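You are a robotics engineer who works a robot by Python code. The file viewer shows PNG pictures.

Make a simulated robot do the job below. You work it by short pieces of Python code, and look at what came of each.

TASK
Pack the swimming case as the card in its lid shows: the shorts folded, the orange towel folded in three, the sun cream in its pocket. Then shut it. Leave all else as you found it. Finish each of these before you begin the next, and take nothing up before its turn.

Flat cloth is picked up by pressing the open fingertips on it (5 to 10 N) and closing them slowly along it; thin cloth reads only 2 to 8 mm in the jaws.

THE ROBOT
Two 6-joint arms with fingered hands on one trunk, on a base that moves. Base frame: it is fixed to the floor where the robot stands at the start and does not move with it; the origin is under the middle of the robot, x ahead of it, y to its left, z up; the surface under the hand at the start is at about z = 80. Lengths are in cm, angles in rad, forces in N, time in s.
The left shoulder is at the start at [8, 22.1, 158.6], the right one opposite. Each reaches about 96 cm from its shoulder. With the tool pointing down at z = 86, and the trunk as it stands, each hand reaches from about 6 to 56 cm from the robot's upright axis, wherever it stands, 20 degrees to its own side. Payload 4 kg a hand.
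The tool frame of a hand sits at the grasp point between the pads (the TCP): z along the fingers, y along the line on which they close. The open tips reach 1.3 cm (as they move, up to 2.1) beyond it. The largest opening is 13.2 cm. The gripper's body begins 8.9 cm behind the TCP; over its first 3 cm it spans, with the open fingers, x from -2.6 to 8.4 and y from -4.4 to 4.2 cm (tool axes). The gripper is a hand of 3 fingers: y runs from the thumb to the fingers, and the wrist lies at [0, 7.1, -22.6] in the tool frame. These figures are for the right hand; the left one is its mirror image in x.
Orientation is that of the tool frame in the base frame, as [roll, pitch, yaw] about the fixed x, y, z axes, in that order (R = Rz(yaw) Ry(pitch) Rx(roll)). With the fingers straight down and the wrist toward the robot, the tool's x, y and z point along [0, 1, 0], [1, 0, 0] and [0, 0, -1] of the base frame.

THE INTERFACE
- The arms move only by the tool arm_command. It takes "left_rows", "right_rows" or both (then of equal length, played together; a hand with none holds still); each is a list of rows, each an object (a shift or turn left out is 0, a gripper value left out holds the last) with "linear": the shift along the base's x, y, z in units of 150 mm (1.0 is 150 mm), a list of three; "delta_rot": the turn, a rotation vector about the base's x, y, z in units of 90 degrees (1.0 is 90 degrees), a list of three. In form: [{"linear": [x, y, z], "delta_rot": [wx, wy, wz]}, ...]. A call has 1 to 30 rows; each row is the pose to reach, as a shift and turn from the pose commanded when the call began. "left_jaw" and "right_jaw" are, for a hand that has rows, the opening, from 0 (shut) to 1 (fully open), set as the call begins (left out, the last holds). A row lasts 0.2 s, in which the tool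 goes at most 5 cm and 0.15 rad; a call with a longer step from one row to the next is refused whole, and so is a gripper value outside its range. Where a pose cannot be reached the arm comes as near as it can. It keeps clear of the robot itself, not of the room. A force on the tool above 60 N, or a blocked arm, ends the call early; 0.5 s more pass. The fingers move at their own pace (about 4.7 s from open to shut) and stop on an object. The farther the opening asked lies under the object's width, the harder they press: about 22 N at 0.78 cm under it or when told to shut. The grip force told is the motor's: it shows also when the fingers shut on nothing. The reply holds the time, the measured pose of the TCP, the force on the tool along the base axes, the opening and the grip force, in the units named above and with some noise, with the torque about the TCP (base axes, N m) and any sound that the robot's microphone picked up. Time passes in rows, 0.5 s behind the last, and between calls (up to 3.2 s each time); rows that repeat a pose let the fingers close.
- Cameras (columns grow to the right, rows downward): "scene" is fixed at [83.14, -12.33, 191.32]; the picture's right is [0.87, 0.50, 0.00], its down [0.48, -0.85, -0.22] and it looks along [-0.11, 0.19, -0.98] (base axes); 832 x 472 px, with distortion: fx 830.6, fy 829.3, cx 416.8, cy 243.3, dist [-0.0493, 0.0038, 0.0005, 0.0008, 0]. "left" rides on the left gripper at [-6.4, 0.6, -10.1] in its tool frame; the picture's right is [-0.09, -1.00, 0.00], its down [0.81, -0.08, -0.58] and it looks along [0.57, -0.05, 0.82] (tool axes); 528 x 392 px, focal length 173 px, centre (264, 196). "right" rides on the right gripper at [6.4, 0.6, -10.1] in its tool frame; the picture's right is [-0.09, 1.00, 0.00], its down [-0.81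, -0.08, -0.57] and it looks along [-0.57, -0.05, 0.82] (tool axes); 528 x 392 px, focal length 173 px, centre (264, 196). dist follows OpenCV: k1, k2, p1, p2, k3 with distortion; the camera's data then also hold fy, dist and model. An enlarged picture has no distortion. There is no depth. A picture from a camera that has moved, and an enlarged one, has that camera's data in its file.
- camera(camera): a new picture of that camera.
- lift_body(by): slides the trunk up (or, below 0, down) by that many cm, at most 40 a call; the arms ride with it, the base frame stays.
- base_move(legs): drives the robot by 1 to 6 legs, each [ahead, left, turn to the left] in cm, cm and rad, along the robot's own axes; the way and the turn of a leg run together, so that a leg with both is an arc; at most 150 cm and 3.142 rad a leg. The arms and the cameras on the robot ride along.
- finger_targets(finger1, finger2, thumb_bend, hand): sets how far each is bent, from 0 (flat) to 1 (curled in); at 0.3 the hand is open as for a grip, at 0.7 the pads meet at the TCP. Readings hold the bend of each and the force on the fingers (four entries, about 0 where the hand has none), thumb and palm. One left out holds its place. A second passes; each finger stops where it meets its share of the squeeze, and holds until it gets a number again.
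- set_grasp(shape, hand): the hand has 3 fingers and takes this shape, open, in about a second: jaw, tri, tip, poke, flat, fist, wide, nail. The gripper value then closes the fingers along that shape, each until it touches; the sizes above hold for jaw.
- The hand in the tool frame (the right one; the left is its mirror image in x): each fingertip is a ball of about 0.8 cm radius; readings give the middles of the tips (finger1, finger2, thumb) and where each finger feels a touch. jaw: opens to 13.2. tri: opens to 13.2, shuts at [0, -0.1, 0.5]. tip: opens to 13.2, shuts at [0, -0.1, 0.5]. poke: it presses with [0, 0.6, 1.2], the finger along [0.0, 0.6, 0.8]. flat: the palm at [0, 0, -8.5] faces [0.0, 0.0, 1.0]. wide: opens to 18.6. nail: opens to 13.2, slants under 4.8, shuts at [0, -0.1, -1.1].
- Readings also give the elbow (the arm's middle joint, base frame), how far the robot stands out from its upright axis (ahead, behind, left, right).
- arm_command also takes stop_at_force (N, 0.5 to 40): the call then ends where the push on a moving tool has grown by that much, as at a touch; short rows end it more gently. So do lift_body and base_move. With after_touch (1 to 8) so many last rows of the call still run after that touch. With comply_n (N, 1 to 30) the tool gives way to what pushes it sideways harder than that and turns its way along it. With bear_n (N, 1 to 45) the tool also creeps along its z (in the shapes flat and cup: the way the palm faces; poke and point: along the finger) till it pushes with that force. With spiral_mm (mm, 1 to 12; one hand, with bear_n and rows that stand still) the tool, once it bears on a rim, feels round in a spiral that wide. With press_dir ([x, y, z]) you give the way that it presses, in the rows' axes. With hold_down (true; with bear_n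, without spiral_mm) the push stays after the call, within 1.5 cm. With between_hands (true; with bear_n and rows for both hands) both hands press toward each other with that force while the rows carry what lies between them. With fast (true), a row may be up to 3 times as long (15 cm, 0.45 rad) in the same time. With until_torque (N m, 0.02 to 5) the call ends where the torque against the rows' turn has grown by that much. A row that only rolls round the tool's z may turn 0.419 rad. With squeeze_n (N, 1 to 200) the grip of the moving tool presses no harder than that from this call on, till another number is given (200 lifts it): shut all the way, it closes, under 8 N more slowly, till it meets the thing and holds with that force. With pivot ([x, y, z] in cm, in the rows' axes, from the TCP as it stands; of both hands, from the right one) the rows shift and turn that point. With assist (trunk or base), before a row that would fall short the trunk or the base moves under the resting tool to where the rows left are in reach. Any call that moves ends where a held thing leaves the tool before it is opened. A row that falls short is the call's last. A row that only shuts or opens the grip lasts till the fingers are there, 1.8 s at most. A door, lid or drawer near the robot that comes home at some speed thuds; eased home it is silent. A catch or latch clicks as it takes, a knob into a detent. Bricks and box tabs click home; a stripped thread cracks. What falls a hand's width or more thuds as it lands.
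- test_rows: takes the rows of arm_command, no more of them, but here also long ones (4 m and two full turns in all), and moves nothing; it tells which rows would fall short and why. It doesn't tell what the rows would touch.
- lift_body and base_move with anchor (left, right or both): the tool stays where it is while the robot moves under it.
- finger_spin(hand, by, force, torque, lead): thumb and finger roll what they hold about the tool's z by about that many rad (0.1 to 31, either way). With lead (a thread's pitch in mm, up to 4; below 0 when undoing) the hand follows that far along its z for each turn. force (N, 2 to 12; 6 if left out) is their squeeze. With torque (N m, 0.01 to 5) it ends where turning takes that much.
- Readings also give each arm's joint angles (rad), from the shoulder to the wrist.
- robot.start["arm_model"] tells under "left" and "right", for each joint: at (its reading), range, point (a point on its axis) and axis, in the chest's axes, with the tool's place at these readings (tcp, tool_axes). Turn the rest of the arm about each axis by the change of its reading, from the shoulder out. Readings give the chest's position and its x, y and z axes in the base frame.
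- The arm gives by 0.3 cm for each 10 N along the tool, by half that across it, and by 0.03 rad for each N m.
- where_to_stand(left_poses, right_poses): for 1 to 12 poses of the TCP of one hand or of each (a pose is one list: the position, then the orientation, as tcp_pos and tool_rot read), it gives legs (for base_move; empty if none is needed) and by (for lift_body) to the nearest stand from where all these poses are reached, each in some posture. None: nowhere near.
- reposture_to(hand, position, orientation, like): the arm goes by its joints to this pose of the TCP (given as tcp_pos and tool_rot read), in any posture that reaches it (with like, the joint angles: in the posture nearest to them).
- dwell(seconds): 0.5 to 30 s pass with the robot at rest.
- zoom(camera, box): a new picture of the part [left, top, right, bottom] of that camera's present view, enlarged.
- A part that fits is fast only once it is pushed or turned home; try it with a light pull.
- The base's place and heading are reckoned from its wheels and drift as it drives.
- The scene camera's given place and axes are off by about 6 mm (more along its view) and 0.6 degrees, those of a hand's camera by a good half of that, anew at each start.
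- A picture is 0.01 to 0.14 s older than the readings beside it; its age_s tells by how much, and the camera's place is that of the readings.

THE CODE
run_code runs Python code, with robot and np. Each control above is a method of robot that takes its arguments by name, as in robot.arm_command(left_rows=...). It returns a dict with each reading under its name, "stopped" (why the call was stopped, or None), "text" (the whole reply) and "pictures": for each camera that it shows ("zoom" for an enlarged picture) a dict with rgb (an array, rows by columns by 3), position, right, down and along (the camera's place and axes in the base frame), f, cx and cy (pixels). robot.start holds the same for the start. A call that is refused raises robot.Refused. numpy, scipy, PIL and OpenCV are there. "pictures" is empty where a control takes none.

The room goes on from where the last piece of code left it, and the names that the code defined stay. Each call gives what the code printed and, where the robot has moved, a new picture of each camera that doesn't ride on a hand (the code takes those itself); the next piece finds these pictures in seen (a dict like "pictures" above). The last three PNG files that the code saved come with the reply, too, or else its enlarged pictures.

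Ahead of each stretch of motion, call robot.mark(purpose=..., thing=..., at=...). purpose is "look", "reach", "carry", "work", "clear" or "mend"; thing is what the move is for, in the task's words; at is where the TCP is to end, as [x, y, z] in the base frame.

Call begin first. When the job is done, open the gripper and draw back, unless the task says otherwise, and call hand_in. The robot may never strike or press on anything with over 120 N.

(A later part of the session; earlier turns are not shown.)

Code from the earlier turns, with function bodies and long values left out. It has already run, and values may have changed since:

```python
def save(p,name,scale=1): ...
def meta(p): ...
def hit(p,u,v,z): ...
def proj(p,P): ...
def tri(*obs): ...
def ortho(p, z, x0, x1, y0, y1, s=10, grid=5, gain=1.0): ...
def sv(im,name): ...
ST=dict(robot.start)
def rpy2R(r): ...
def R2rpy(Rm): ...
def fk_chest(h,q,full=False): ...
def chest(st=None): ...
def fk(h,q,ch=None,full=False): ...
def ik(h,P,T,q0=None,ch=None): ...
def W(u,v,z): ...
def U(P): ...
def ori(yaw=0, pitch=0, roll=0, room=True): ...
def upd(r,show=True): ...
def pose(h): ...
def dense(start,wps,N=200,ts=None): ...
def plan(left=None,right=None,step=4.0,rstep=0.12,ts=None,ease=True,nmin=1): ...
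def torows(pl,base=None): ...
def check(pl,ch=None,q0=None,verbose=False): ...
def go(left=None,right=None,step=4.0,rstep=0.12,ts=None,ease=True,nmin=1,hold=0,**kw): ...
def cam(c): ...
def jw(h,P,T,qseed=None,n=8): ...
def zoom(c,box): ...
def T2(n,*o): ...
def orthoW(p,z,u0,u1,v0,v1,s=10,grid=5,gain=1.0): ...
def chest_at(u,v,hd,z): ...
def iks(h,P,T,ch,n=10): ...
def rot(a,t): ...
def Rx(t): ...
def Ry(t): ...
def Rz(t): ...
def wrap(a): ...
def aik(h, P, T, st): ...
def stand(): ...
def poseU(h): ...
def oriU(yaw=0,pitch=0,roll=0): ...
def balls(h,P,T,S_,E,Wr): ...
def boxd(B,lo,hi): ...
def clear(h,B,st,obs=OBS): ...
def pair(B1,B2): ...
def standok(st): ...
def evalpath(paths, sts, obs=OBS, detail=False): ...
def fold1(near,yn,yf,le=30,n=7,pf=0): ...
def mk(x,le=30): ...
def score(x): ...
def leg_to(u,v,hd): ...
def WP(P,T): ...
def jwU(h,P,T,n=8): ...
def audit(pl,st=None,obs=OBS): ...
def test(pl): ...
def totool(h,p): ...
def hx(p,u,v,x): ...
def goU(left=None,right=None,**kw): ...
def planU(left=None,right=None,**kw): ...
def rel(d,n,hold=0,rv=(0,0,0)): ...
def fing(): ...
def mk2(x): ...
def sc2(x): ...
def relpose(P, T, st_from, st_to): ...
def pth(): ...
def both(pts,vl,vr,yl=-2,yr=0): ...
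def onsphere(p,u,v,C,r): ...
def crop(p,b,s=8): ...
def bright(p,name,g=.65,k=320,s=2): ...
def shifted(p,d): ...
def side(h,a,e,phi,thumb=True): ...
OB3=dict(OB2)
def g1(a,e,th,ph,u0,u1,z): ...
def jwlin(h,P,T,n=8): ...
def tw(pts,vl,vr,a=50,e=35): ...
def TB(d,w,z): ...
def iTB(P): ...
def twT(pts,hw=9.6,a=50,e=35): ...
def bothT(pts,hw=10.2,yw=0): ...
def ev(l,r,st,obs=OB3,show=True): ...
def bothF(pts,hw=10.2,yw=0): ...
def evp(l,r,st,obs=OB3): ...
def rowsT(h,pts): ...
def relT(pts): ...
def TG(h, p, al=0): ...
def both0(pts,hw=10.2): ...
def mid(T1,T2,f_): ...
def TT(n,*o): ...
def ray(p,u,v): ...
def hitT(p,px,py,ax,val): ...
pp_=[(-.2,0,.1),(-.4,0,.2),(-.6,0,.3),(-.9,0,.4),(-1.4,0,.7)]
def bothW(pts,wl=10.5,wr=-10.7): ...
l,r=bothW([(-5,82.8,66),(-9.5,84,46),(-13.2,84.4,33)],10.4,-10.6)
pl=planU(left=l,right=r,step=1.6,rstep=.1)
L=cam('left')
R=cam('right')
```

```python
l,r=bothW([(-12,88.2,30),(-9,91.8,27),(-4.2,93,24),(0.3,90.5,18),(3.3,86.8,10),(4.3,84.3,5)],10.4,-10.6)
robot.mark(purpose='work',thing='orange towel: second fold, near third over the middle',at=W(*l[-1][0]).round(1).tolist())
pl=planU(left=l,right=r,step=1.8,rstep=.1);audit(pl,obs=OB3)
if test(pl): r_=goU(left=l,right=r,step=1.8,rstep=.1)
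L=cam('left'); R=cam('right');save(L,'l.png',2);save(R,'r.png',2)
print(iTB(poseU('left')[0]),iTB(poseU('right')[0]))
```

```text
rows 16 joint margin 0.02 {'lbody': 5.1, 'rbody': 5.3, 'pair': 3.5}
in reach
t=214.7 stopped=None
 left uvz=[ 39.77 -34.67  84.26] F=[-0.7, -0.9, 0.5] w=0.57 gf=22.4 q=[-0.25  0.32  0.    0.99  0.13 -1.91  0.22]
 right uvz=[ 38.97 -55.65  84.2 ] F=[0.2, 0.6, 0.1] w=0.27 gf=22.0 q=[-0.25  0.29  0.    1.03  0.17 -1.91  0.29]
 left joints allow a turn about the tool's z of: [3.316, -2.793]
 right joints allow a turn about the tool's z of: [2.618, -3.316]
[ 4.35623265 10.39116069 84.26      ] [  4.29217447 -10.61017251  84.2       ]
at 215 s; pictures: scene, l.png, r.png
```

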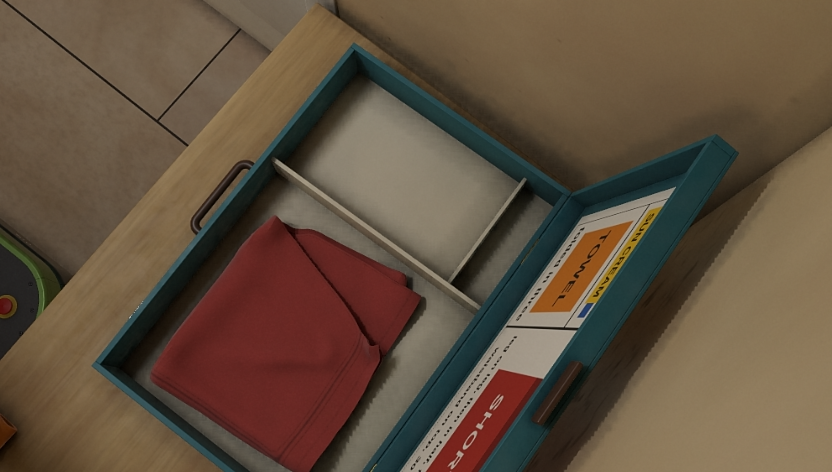

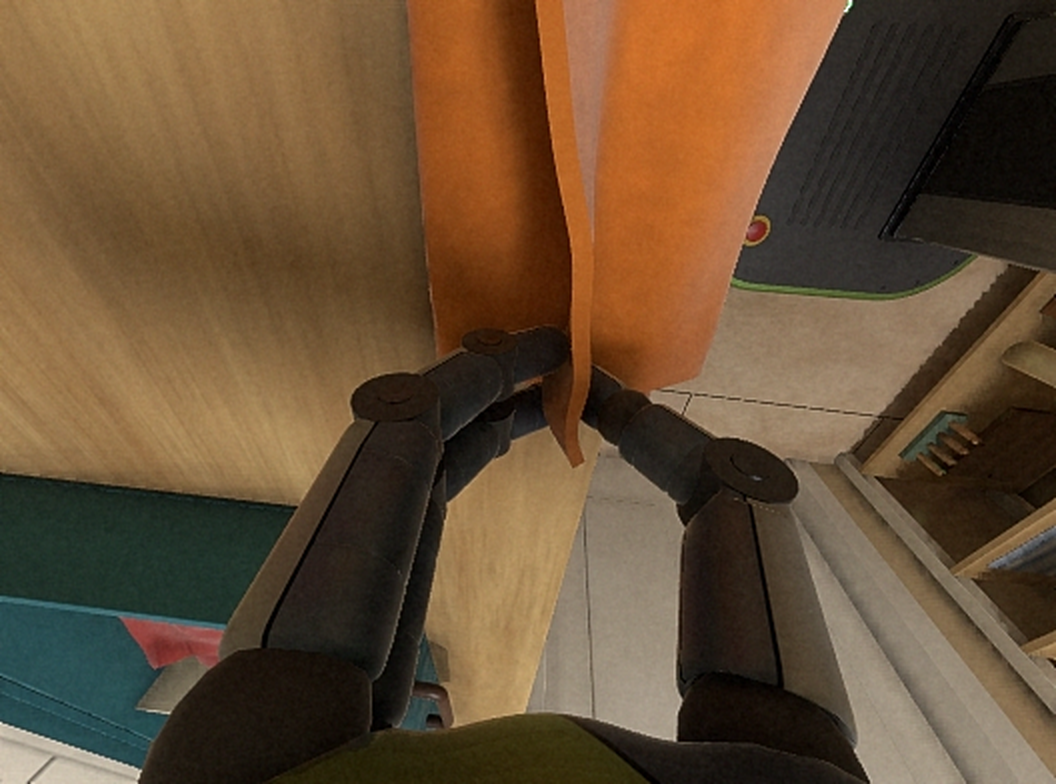

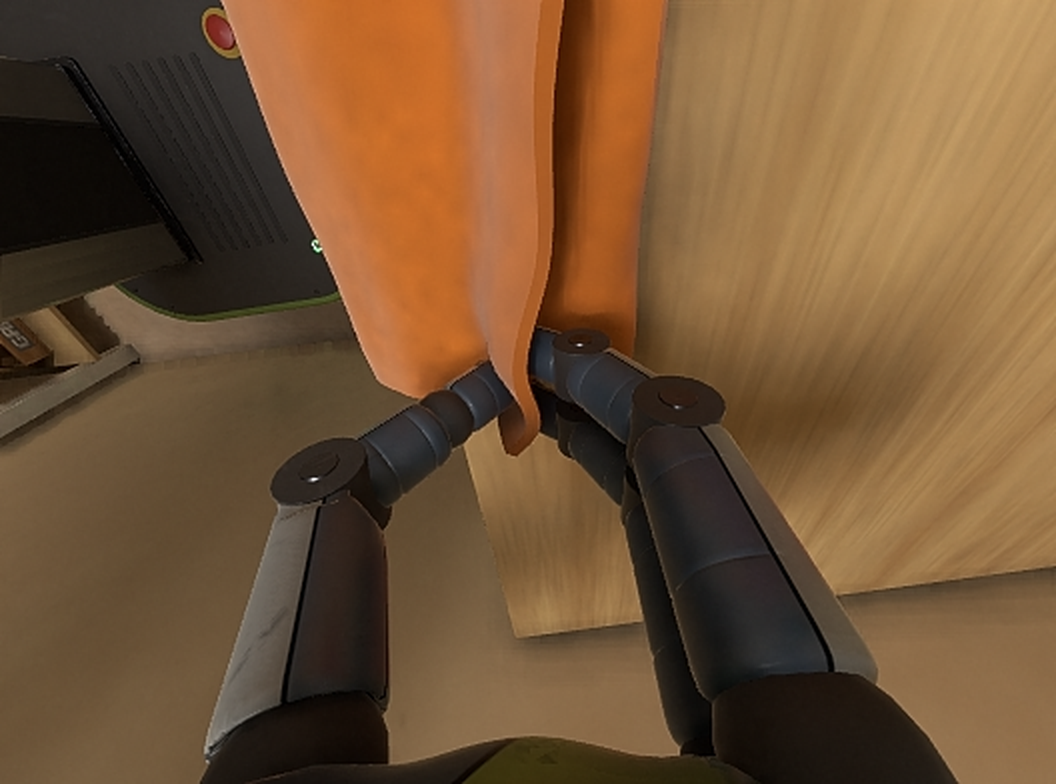

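```python
for z in(79,80,81): print('near fold',z,[hitT(L,x/2,y/2,2,z).round(1).tolist() for x,y in[(698,376),(740,250),(845,10)]],[hitT(R,x/2,y/2,2,z).round(1).tolist() for x,y in[(380,382),(320,240),(223,0)]])
print('far fold',[hitT(L,x/2,y/2,2,81).round(1).tolist() for x,y in[(437,355),(425,240),(408,0)]],[hitT(R,x/2,y/2,2,81).round(1).tolist() for x,y in[(635,350),(641,240),(668,0)]])
print('edge',hitT(L,598/2,450/2,2,79.8).round(1),hitT(R,465/2,450/2,2,79.9).round(1))
print('corner',[hitT(L,578/2,465/2,1,w).round(1) for w in(11.8,12.2)],[hitT(R,512/2,455/2,1,w).round(1) for w in(-12,-12.4)])
save(zoom('scene',[0,380,120,472]),'z1.png',1.5)
```

```text
near fold 79 [[-4.0, 12.5, 79.0], [-3.4, 6.5, 79.0], [-3.5, -0.2, 79.0]] [[-3.0, -13.1, 79.0], [-3.1, -6.3, 79.0], [-3.1, 0.2, 79.0]]
near fold 80 [[-3.4, 11.9, 80.0], [-2.9, 6.4, 80.0], [-3.0, 0.1, 80.0]] [[-2.5, -12.5, 80.0], [-2.7, -6.2, 80.0], [-2.7, -0.1, 80.0]]
near fold 81 [[-2.9, 11.4, 81.0], [-2.4, 6.2, 81.0], [-2.5, 0.4, 81.0]] [[-2.1, -11.9, 81.0], [-2.2, -6.1, 81.0], [-2.2, -0.4, 81.0]]
far fold [[8.7, 12.0, 81.0], [8.8, 7.1, 81.0], [8.8, 1.0, 81.0]] [[9.3, -11.9, 81.0], [9.2, -7.2, 81.0], [9.3, -1.2, 81.0]]
edge [ 0.1 17.6 79.8] [  0.5 -17.6  79.9]
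corner [array([ 2.5, 11.8, 86.8]), array([ 2.4, 12.2, 86.4])] [array([  3.5, -12. ,  86.4]), array([  3.5, -12.4,  86. ])]
at 215 s; pictures: z1.png
```

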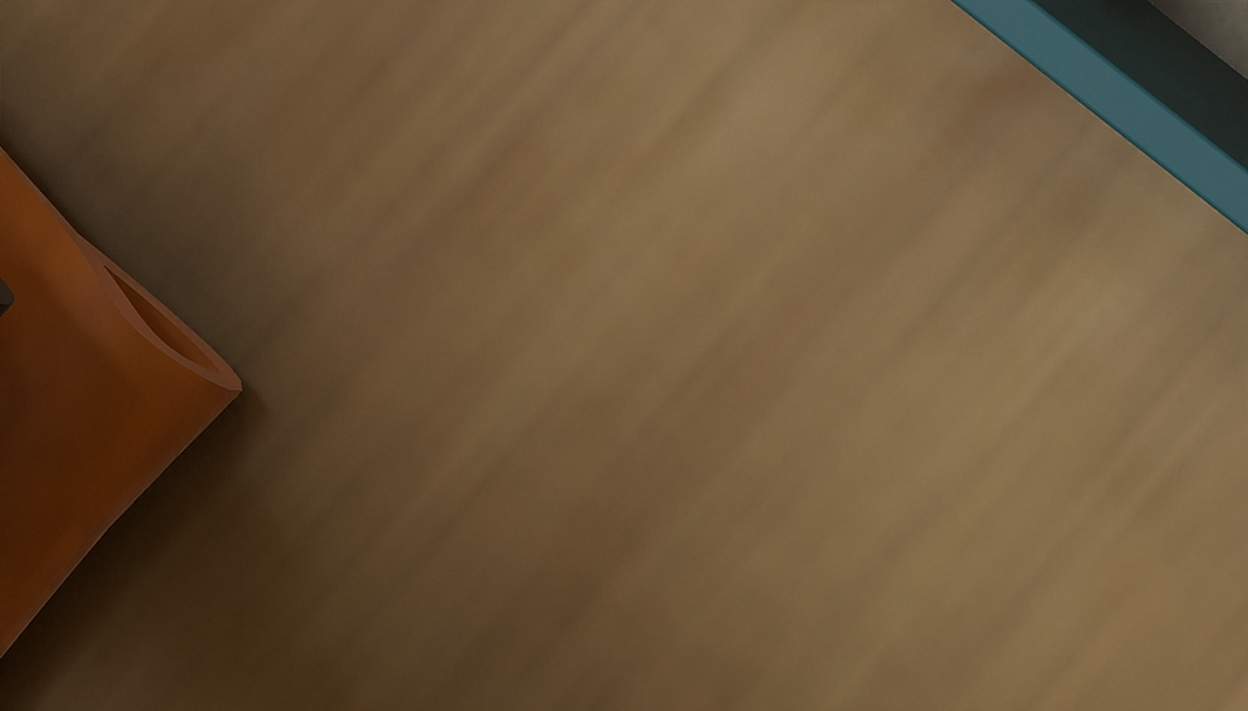

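```python
robot.mark(purpose='work',thing='orange towel: second fold, near third over the middle',at=W(*TB(5.7,10.4,84)).round(1).tolist())
r_=upd(robot.arm_command(left_rows=relT([(.5,0,-.1),(1.0,0,-.2),(1.4,0,-.25)]),right_rows=relT([(.4,0,-.1),(.8,0,-.2),(1.0,0,-.2)])))
L=cam('left'); R=cam('right');save(L,'l.png',2);save(R,'r.png',2)
for z in(79,80): print('near fold',z,[hitT(L,x/2,y/2,2,z).round(1).tolist() for x,y in[(698,376)]])
```

```text
t=217.2 stopped=None
 left uvz=[ 41.14 -34.68  84.04] F=[-1.5, -1.9, 0.6] w=0.57 gf=21.5 q=[-0.24  0.37  0.    0.91  0.12 -1.88  0.21]
 right uvz=[ 40.02 -55.65  84.02] F=[-0.3, 0.6, 0.3] w=0.27 gf=21.7 q=[-0.24  0.33  0.    0.98  0.17 -1.89  0.28]
 left joints allow a turn about the tool's z of: [3.316, -2.793]
 right joints allow a turn about the tool's z of: [2.618, -3.316]
near fold 79 [[-2.5, 12.4, 79.0]]
near fold 80 [[-1.9, 11.8, 80.0]]
at 217 s; pictures: scene, l.png, r.png
```

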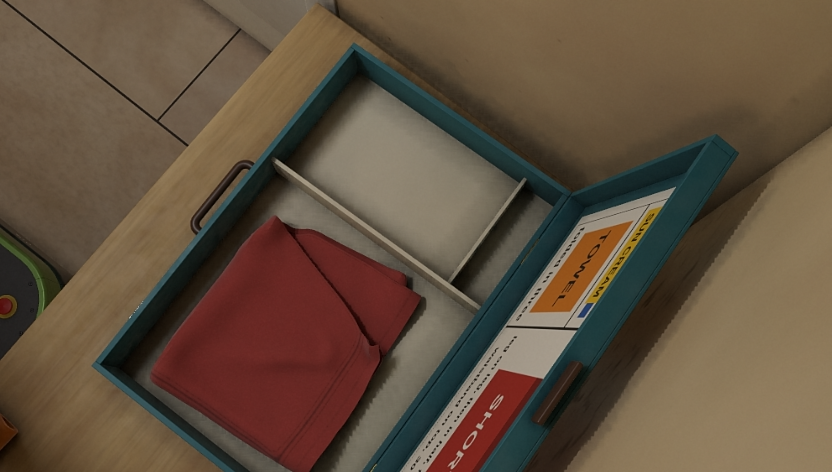

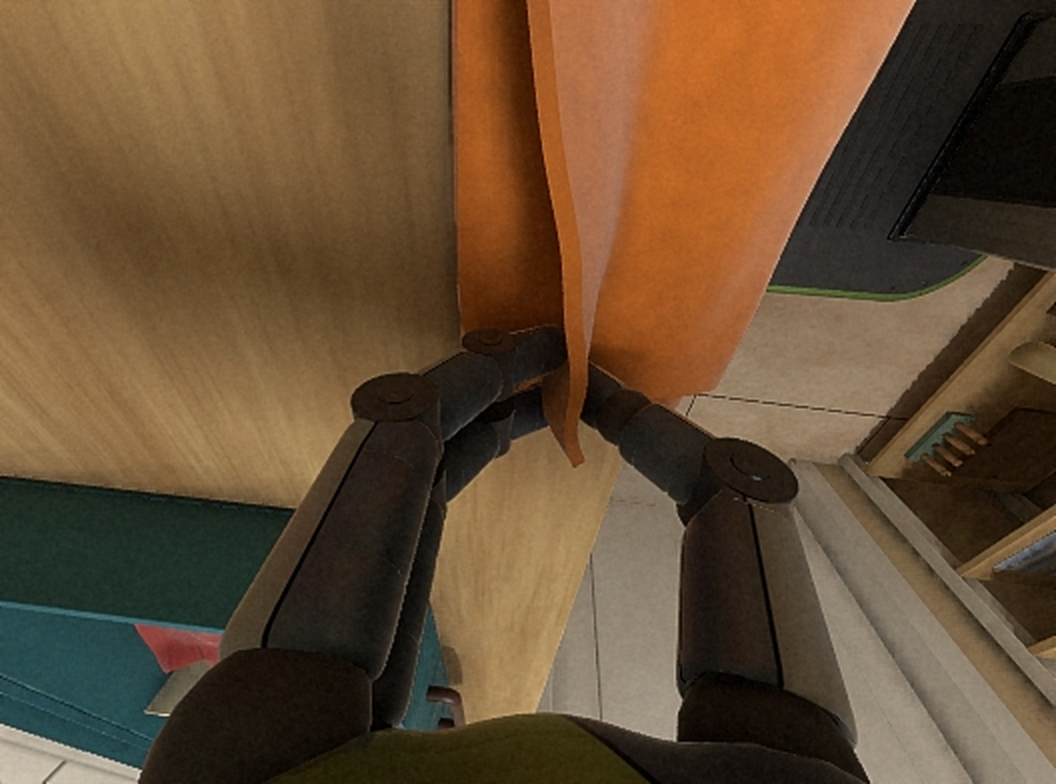

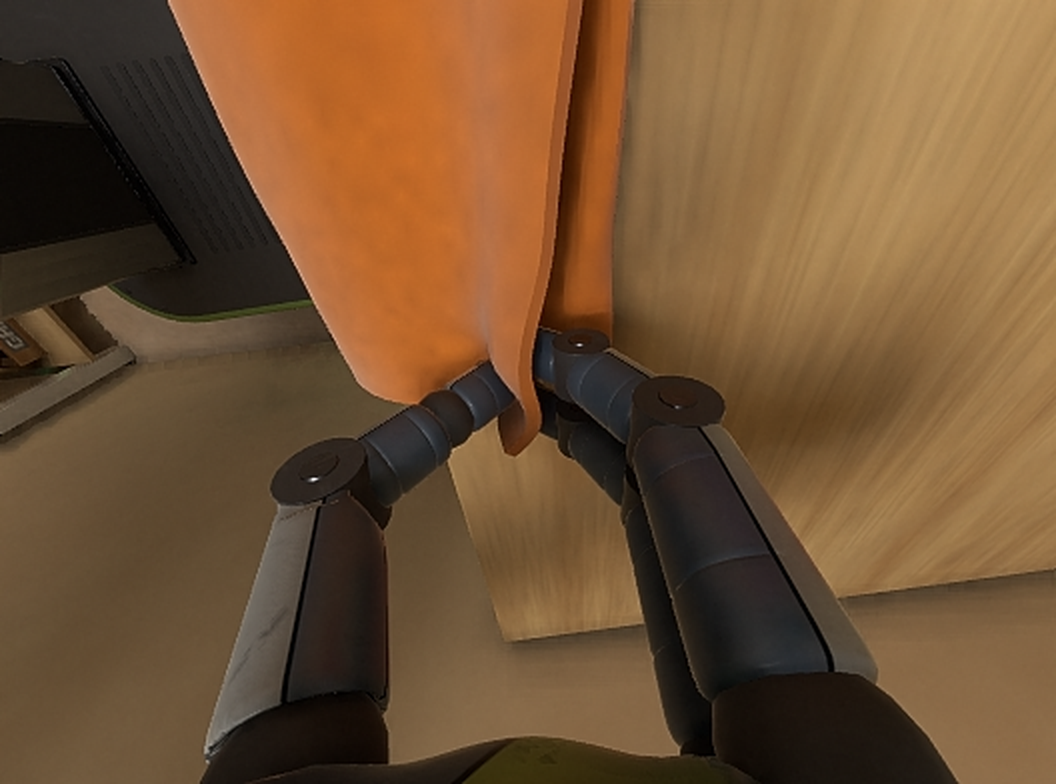

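```python
robot.mark(purpose='clear',thing='orange towel: let go of the second flap',at=W(*TB(8.6,10.4,88)).round(1).tolist())
pp_=[(.25,0,0),(.55,0,0),(.9,0,0),(1.4,0,0),(2.0,0,0),(2.7,0,.1),(3.3,0,.4),(3.6,0,1.4),(3.2,0,3.0)]
rows=relT(pp_);print(robot.test_rows(left_rows=rows,right_rows=rows)['text'][:400])
```

```text
every row is in reach
left fingertips at the last pose, as now bent (base frame): [[39.5, -40.9, 86.7], [39.8, -38.5, 86.7], [38.4, -39.5, 86.8]]
right fingertips at the last pose, as now bent (base frame): [[36.5, -59.2, 86.5], [36.1, -61.6, 86.5], [35.1, -60.2, 86.8]]
at 217 s; pictures: scene
```

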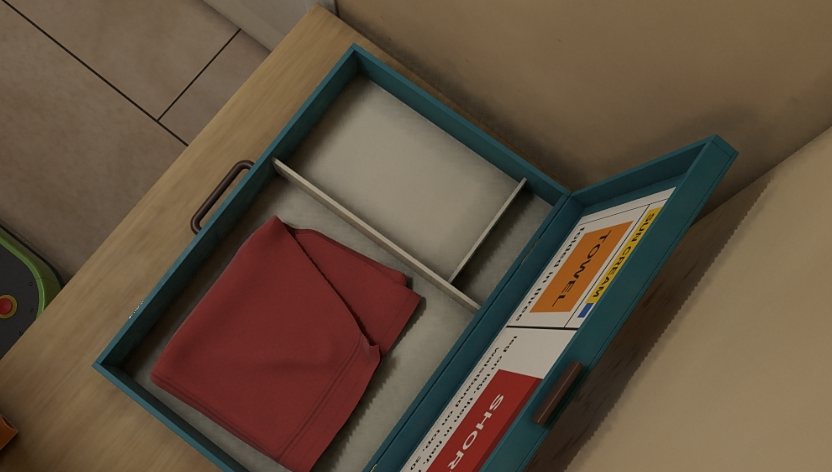

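```python
r_=upd(robot.arm_command(left_rows=rows,right_rows=rows,left_jaw=3.8/13.2,right_jaw=3.8/13.2))
L=cam('left'); R=cam('right');save(L,'l.png',2);save(R,'r.png',2);save(zoom('scene',[0,380,120,472]),'z1.png',1)
```

```text
t=219.6 stopped=None
 left uvz=[ 44.29 -34.79  87.02] F=[-0.6, -0.7, 0.9] w=3.74 gf=0.0 q=[-0.23  0.45  0.    0.88  0.12 -1.93  0.2 ]
 right uvz=[ 43.18 -55.76  87.03] F=[0.2, 0.5, -0.1] w=3.84 gf=0.0 q=[-0.22  0.4   0.    0.96  0.16 -1.95  0.27]
 left joints allow a turn about the tool's z of: [3.142, -2.793]
 right joints allow a turn about the tool's z of: [2.618, -3.316]
at 220 s; pictures: scene, l.png, r.png, z1.png
```

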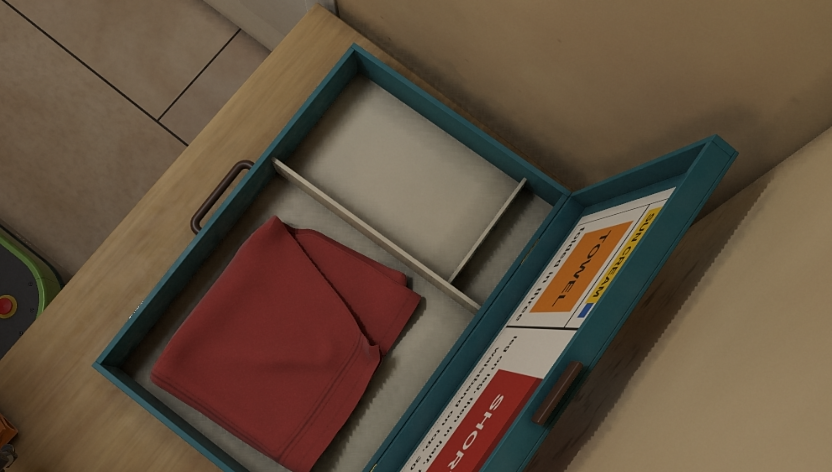

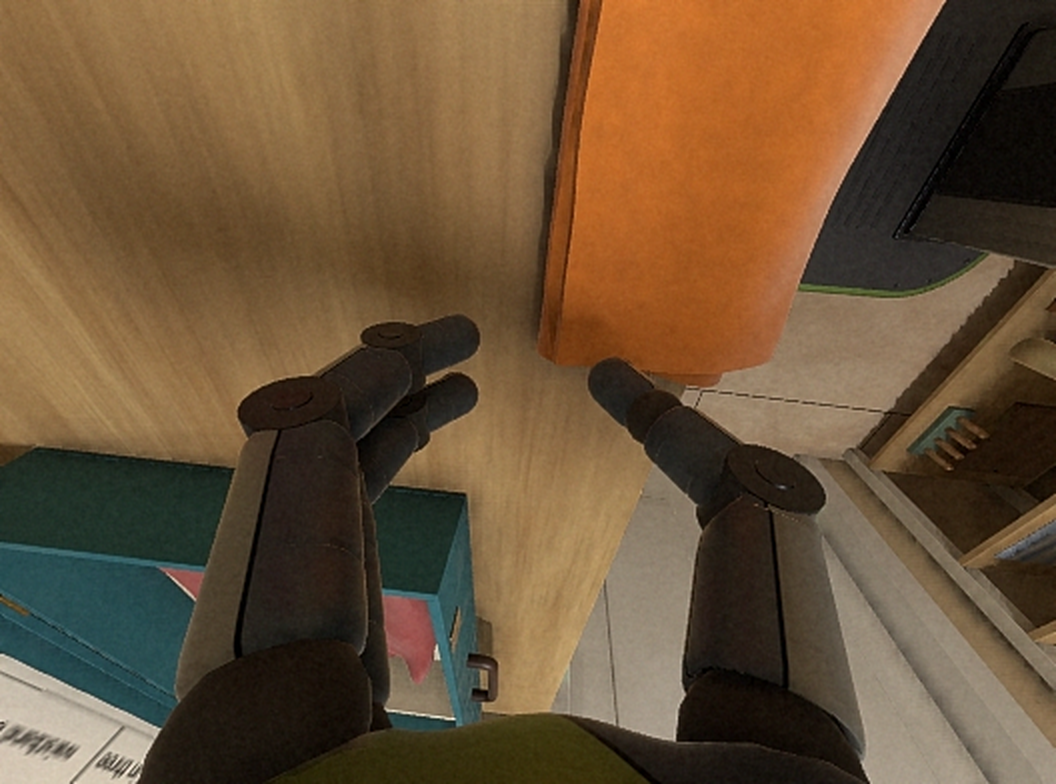

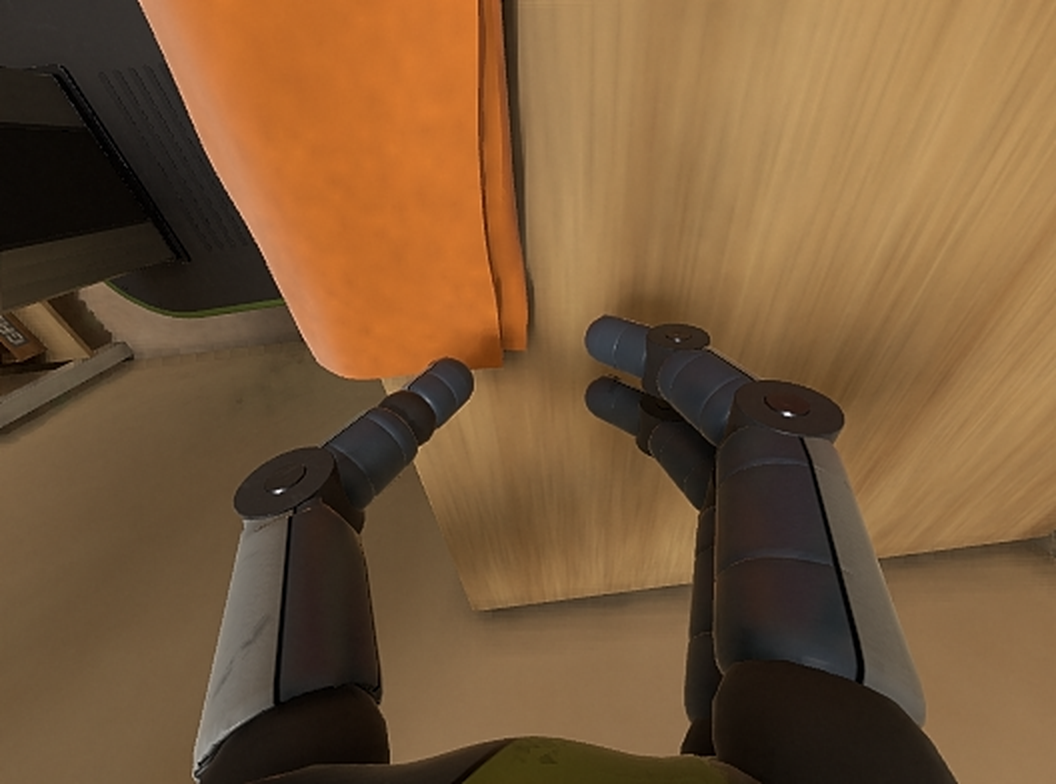

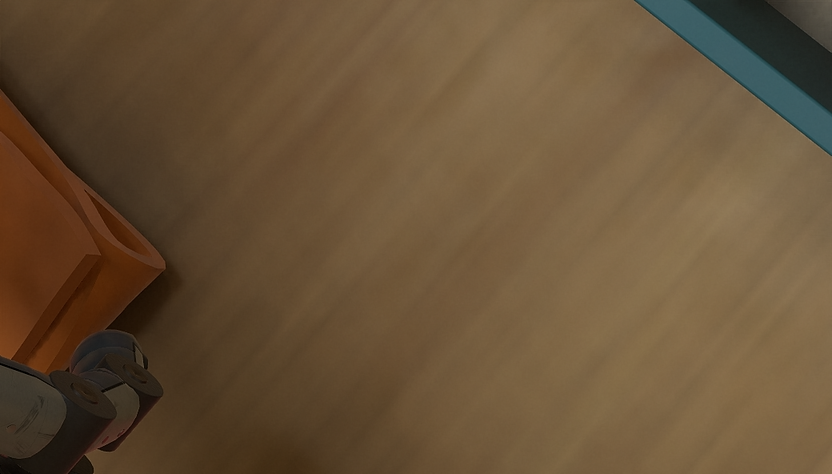

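```python
print('top end',hitT(L,556/2,364/2,2,82.3).round(1),hitT(R,502/2,366/2,2,82.3).round(1),'far fold',hitT(L,539/2,352/2,2,81).round(1),hitT(R,526/2,350/2,2,81).round(1))
OB5=dict(OB3);OB5.update({'caseF':((48.2,-20,70),(49.4,34.3,87.4)),'caseL':((48,33.2,70),(84,34.4,87.4)),'div':((48,14,70),(83,14.8,86)),'pdiv':((77,14,70),(78,33.5,85)),
 'lidL1':((80,33,87),(86,34.5,97)),'lidL2':((82,33,97),(88,34.5,109)),'lidL3':((84,33,109),(91,34.5,123)),'lidT':((85.5,-20,119),(91,34.5,123)),'lidB':((80.5,-20,87),(85,34.5,90))})
OB5['wallL']=((-100,38,0),(200,200,300))
def TY(p,yaw=90): return Rz(np.radians(yaw))@oriU(0,p)
lay=[(26,102,35),(29,96,25),(26.5,91,18),(23,87,10),(20.7,84.8,5)]
def layp(lay,uc=63.5,hw=9.3): return [(np.array([uc-hw,v,z]),TY(p)) for v,z,p in lay],[(np.array([uc+hw,v,z]),TY(p)) for v,z,p in lay]
l,r=layp(lay);res=[]
for hd in range(30,91,10):
  for su in range(14,36,3):
    for sv_ in range(-24,6,3):
      st=(su,sv_,hd,154.2)
      if standok(st)<2: continue
      jm,cl,br=evalpath({'left':l,'right':r},[st]*len(l),OB5,True)
      res.append((round(jm,2),st,round(standok(st),1),{k:round(float(v),1) for k,v in cl.items() if v<3}))
res.sort(key=lambda x:-x[0])
for x in res[:25]: print(x)
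```

```text
top end [ 7.7 12.6 82.3] [  7.5 -12.7  82.3] far fold [ 8.6 12.7 81. ] [  8.8 -12.7  81. ]
(np.float64(0.12), (17, 3, 30, 154.2), 2, {'lcaseF': 2.6, 'ldiv': 2.4, 'rdiv': 2.4, 'rpdiv': 2.1, 'pair': 1.2})
(np.float64(0.12), (14, 0, 40, 154.2), 5, {'lcaseF': 2.6, 'ldiv': 2.4, 'lbody': 2.2, 'rdiv': 2.4, 'rpdiv': 2.1, 'pair': 1.2})
(np.float64(0.11), (20, 0, 30, 154.2), 5, {'lcaseF': 2.6, 'ldiv': 2.4, 'rdiv': 2.4, 'rpdiv': 2.1, 'pair': 1.2})
(np.float64(0.11), (14, 3, 40, 154.2), 2, {'lcaseF': 2.6, 'ldiv': 2.4, 'lbody': 1.9, 'rdiv': 2.4, 'rpdiv': 2.1, 'pair': 1.2})
(np.float64(0.11), (14, -3, 50, 154.2), 8, {'lcaseF': 2.6, 'ldiv': 2.4, 'lbody': 1.5, 'rdiv': 2.4, 'rpdiv': 2.1, 'pair': 1.2})
(np.float64(0.1), (20, 3, 30, 154.2), 2, {'lcaseF': 2.6, 'ldiv': 2.4, 'rdiv': 2.4, 'rpdiv': 2.1, 'pair': 1.2})
(np.float64(0.1), (17, -3, 40, 154.2), 8, {'lcaseF': 2.6, 'ldiv': 2.4, 'rdiv': 2.4, 'rpdiv': 2.1, 'pair': 1.2})
(np.float64(0.1), (17, 0, 40, 154.2), 5, {'lcaseF': 2.6, 'ldiv': 2.4, 'lbody': 2.8, 'rdiv': 2.4, 'rpdiv': 2.1, 'pair': 1.2})
(np.float64(0.1), (17, -6, 50, 154.2), 11, {'lcaseF': 2.6, 'ldiv': 2.4, 'lbody': 2.0, 'rdiv': 2.4, 'rpdiv': 2.1, 'pair': 1.2})
(np.float64(0.1), (20, -9, 50, 154.2), np.float64(8.1), {'lcaseF': 2.6, 'ldiv': 2.4, 'lbody': 2.7, 'rdiv': 2.4, 'rpdiv': 2.1, 'pair': 1.2})
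(np.float64(0.1), (23, -12, 50, 154.2), np.float64(5.1), {'lcaseF': 2.6, 'ldiv': 2.4, 'rdiv': 2.4, 'rpdiv': 2.1, 'pair': 1.2})
(np.float64(0.09), (23, 0, 30, 154.2), 5, {'lcaseF': 2.6, 'ldiv': 2.4, 'rdiv': 2.4, 'rpdiv': 2.1, 'pair': 1.2})
(np.float64(0.09), (26, -3, 30, 154.2), np.float64(7.8), {'lcaseF': 2.6, 'ldiv': 2.4, 'rdiv': 2.4, 'rpdiv': 2.1, 'pair': 1.2})
(np.float64(0.09), (29, -6, 30, 154.2), np.float64(4.8), {'lcaseF': 2.6, 'ldiv': 2.4, 'rdiv': 2.4, 'rpdiv': 2.1, 'pair': 1.2})
(np.float64(0.09), (17, 3, 40, 154.2), 2, {'lcaseF': 2.6, 'ldiv': 2.4, 'lbody': 2.5, 'rdiv': 2.4, 'rpdiv': 2.1, 'pair': 1.2})
(np.float64(0.09), (20, -3, 40, 154.2), 8, {'lcaseF': 2.6, 'ldiv': 2.4, 'rdiv': 2.4, 'rpdiv': 2.1, 'pair': 1.2})
(np.float64(0.09), (23, -6, 40, 154.2), np.float64(7.9), {'lcaseF': 2.6, 'ldiv': 2.4, 'rdiv': 2.4, 'rpdiv': 2.1, 'pair': 1.2})
(np.float64(0.09), (14, 0, 50, 154.2), 5, {'lcaseF': 2.6, 'ldiv': 2.4, 'lbody': 1.2, 'rdiv': 2.4, 'rpdiv': 2.1, 'pair': 1.2})
(np.float64(0.08), (20, 0, 40, 154.2), 5, {'lcaseF': 2.6, 'ldiv': 2.4, 'rdiv': 2.4, 'rpdiv': 2.1, 'pair': 1.2})
(np.float64(0.08), (26, -9, 40, 154.2), np.float64(4.9), {'lcaseF': 2.6, 'ldiv': 2.4, 'rdiv': 2.4, 'rpdiv': 2.1, 'pair': 1.2})
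(np.float64(0.08), (14, 3, 50, 154.2), 2, {'lcaseF': 2.6, 'ldiv': 2.4, 'lbody': 0.9, 'rdiv': 2.4, 'rpdiv': 2.1, 'pair': 0.7})
(np.float64(0.08), (17, -3, 50, 154.2), 8, {'lcaseF': 2.6, 'ldiv': 2.4, 'lbody': 1.8, 'rdiv': 2.4, 'rpdiv': 2.1, 'pair': 1.2})
(np.float64(0.08), (20, -6, 50, 154.2), np.float64(8.1), {'lcaseF': 2.6, 'ldiv': 2.4, 'lbody': 2.5, 'rdiv': 2.4, 'rpdiv': 2.1, 'pair': 1.2})
(np.float64(0.08), (26, -12, 50, 154.2), np.float64(2.1), {'lcaseF': 2.6, 'ldiv': 2.4, 'rdiv': 2.4, 'rpdiv': 2.1, 'pair': 1.2})
(np.float64(0.08), (20, -12, 60, 154.2), np.float64(5.4), {'lcaseF': 2.6, 'ldiv': 2.4, 'lbody': 1.8, 'rdiv': 2.4, 'rpdiv': 2.1, 'pair': 1.2})
at 220 s; pictures: none, as the robot has not moved
```

```python
print({k:v for k,v in ST.items() if 'out' in k or 'stand' in k})
l,r=bothW([(3,89.3,22),(-4,88,46),(-8,83.5,68),(-9,79.6,86)],9.6,-9.6)
robot.mark(purpose='reach',thing='orange towel: the folded towel by its near fold',at=W(*l[-1][0]).round(1).tolist())
pl=planU(left=l,right=r,step=3.5,rstep=.13);audit(pl,obs=OB3)
if test(pl): r_=goU(left=l,right=r,step=3.5,rstep=.13,left_jaw=10/13.2,right_jaw=10/13.2)
L0,R0_=L,R
L=cam('left'); R=cam('right');save(L,'l.png',2);save(R,'r.png',2)
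print(iTB(poseU('left')[0]),iTB(poseU('right')[0]))
```

```text
{'stands out': [65.0, 29.0, 31.0, 31.0], "left joints allow a turn about the tool's z of": [3.142, -2.793], "right joints allow a turn about the tool's z of": [2.618, -3.316]}
rows 12 joint margin 0.05 {'lbody': 5.2, 'rwallR': 4.4, 'rbody': 5.3, 'pair': 1.6}
in reach
t=222.6 stopped=None
 left uvz=[ 26.34 -35.06  79.69] F=[2.2, 1.1, 1.4] w=10.08 gf=0.1 q=[-1.08 -0.28  0.    0.97 -1.32 -0.69  2.11]
 right uvz=[ 25.68 -54.19  79.69] F=[-1.6, 2.5, 3.3] w=10.18 gf=0.0 q=[-1.22 -0.22  0.    0.92 -1.18 -0.84  2.16]
 left joints allow a turn about the tool's z of: [1.047, -0.349]
 right joints allow a turn about the tool's z of: [0.524, -0.873]
[-9.04830333  9.53371371 79.69      ] [-9.04168333 -9.61561934 79.69      ]
at 223 s; pictures: scene, l.png, r.png
```

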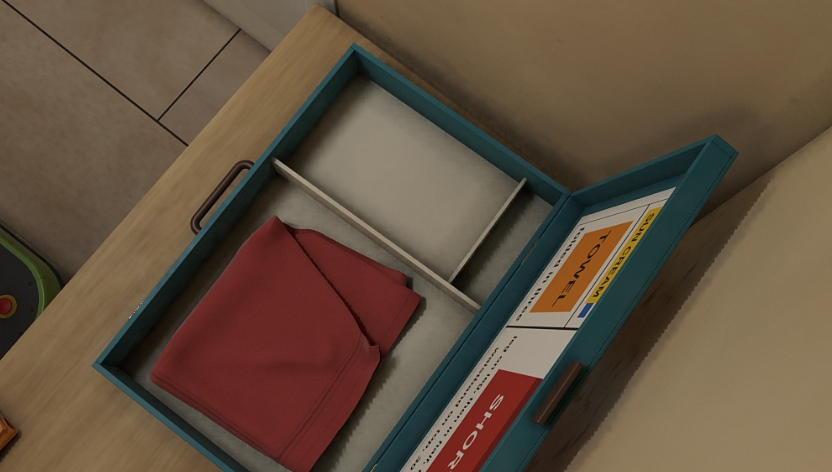

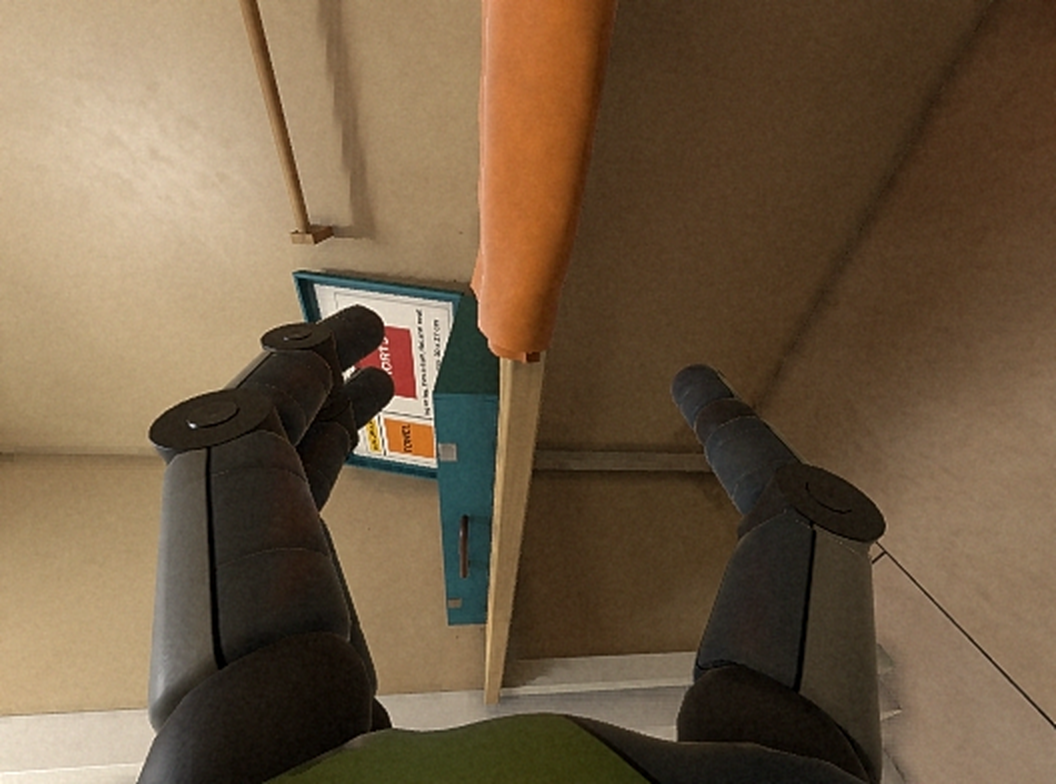

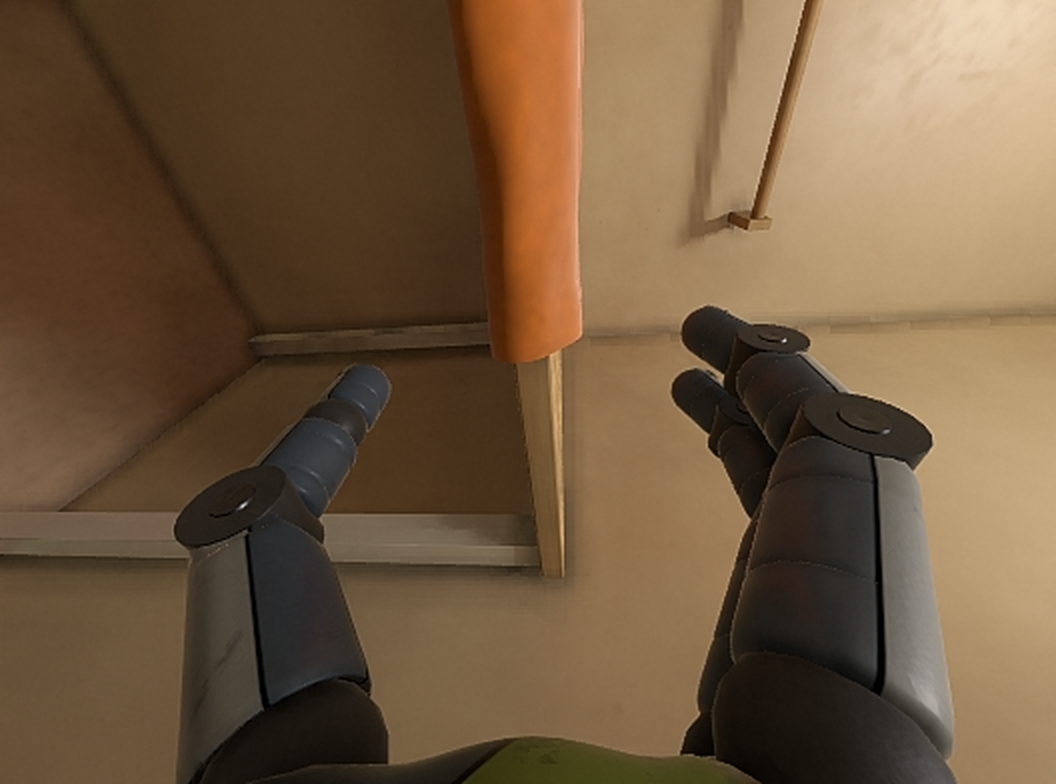

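```python
save(zoom('left',[205,110,325,200]),'z1.png',1.6);save(zoom('right',[205,110,325,200]),'z2.png',1.6)
print('L fold corner',[hitT(L,545/2,350/2,1,w).round(1) for w in(11.8,12.2)],'inner corner',[hitT(L,540/2,361/2,1,w).round(1) for w in(12.6,13)])
print('R fold corner',[hitT(R,495/2,360/2,1,w).round(1) for w in(-12.3,-12.7)])
for dd in(-2,-3,-4): print(dd,[hitT(L,x/2,y/2,0,dd).round(1).tolist() for x,y in[(558,300),(578,200),(617,0)]],[hitT(R,x/2,y/2,0,dd).round(1).tolist() for x,y in[(487,300),(478,190),(447,0)]])
print('top',hitT(L,482/2,200/2,0,1).round(1),hitT(R,580/2,200/2,0,1).round(1))
```

```text
L fold corner [array([-2.8, 11.8, 78.2]), array([-2. , 12.2, 78. ])] inner corner [array([-2.6, 12.6, 78.3]), array([-1.9, 13. , 78.2])]
R fold corner [array([ -2.9, -12.3,  77.3]), array([ -2.2, -12.7,  77.1])]
-2 [[-2.0, 9.3, 77.7], [-2.0, 4.7, 77.5], [-2.0, -1.3, 77.2]] [[-2.0, -9.3, 77.2], [-2.0, -4.4, 77.6], [-2.0, 1.2, 77.5]]
-3 [[-3.0, 8.9, 77.9], [-3.0, 4.6, 77.7], [-3.0, -1.1, 77.5]] [[-3.0, -8.9, 77.4], [-3.0, -4.3, 77.8], [-3.0, 0.9, 77.7]]
-4 [[-4.0, 8.6, 78.1], [-4.0, 4.5, 77.9], [-4.0, -0.8, 77.7]] [[-4.0, -8.6, 77.6], [-4.0, -4.3, 78.0], [-4.0, 0.7, 78.0]]
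top [ 1.   5.4 81.8] [ 1.  -5.5 82.1]
at 223 s; pictures: z1.png, z2.png
```

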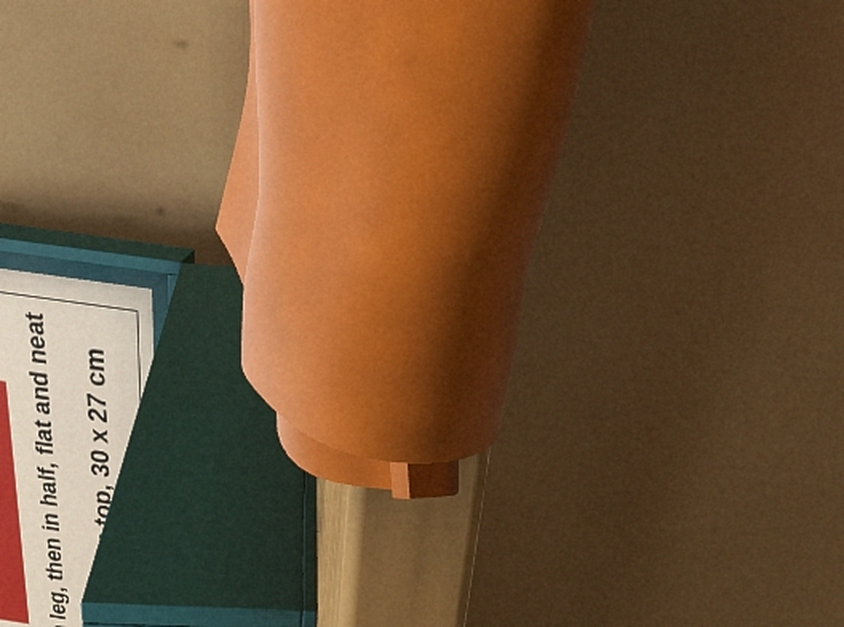

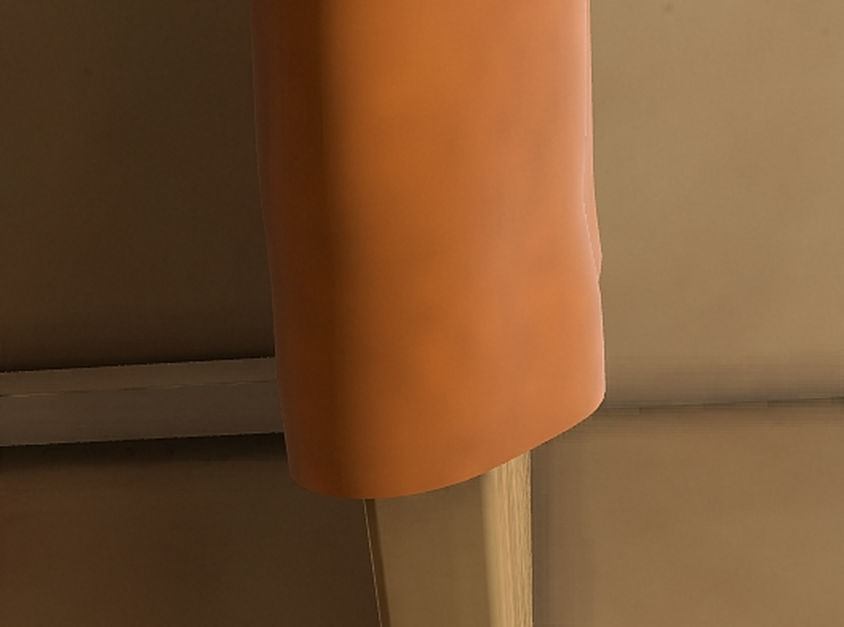

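```python
robot.mark(purpose='reach',thing='orange towel: grip the folded towel',at=W(*TB(-1.2,9.5,81)).round(1).tolist())
tp=[(-7.5,79.6),(-4.8,79.6),(-2.4,79.6),(-1.1,79.7),(-1.0,79.9),(-1.0,80.2),(-1.0,80.5),(-1.05,80.8),(-1.1,81.0),(-1.15,81.05)]+[(-1.2,81.1)]*8
lr=rowsT('left',[(d,9.55,z) for d,z in tp]);rr=rowsT('right',[(d+.1,-9.65,z) for d,z in tp])
r_=upd(robot.arm_command(left_rows=lr,right_rows=rr,left_jaw=0,right_jaw=0))
L=cam('left'); R=cam('right');save(L,'l.png',2);save(R,'r.png',2)
print(ST['left_fingertips'],ST['right_fingertips'])
print(iTB(poseU('left')[0]),iTB(poseU('right')[0]))
```

```text
t=226.8 stopped=None
 left uvz=[ 34.17 -35.2   81.09] F=[2.6, 0.7, 0.5] w=0.50 gf=22.1 q=[-0.68 -0.2   0.    0.99 -1.38 -0.45  1.84]
 right uvz=[ 33.6  -54.48  81.1 ] F=[-3.2, 4.0, 3.8] w=0.48 gf=22.3 q=[-0.81 -0.17  0.    0.95 -1.29 -0.6   1.92]
 left_mean force: [2.65, 1.11, 0.57]
 right_mean force: [-2.0, 2.6, 3.82]
 left joints allow a turn about the tool's z of: [1.047, -0.175]
 right joints allow a turn about the tool's z of: [0.349, -1.047]
[[-1.24, 1.22, 0.65], [1.24, 0.87, 0.68], [-0.05, -1.66, 0.5]] [[1.14, 1.24, 0.5], [-1.22, 1.08, 0.57], [0.05, -1.31, 0.54]]
[-1.2172543   9.65969415 81.09      ] [-1.11875061 -9.62732472 81.1       ]
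at 227 s; pictures: scene, l.png, r.png
```

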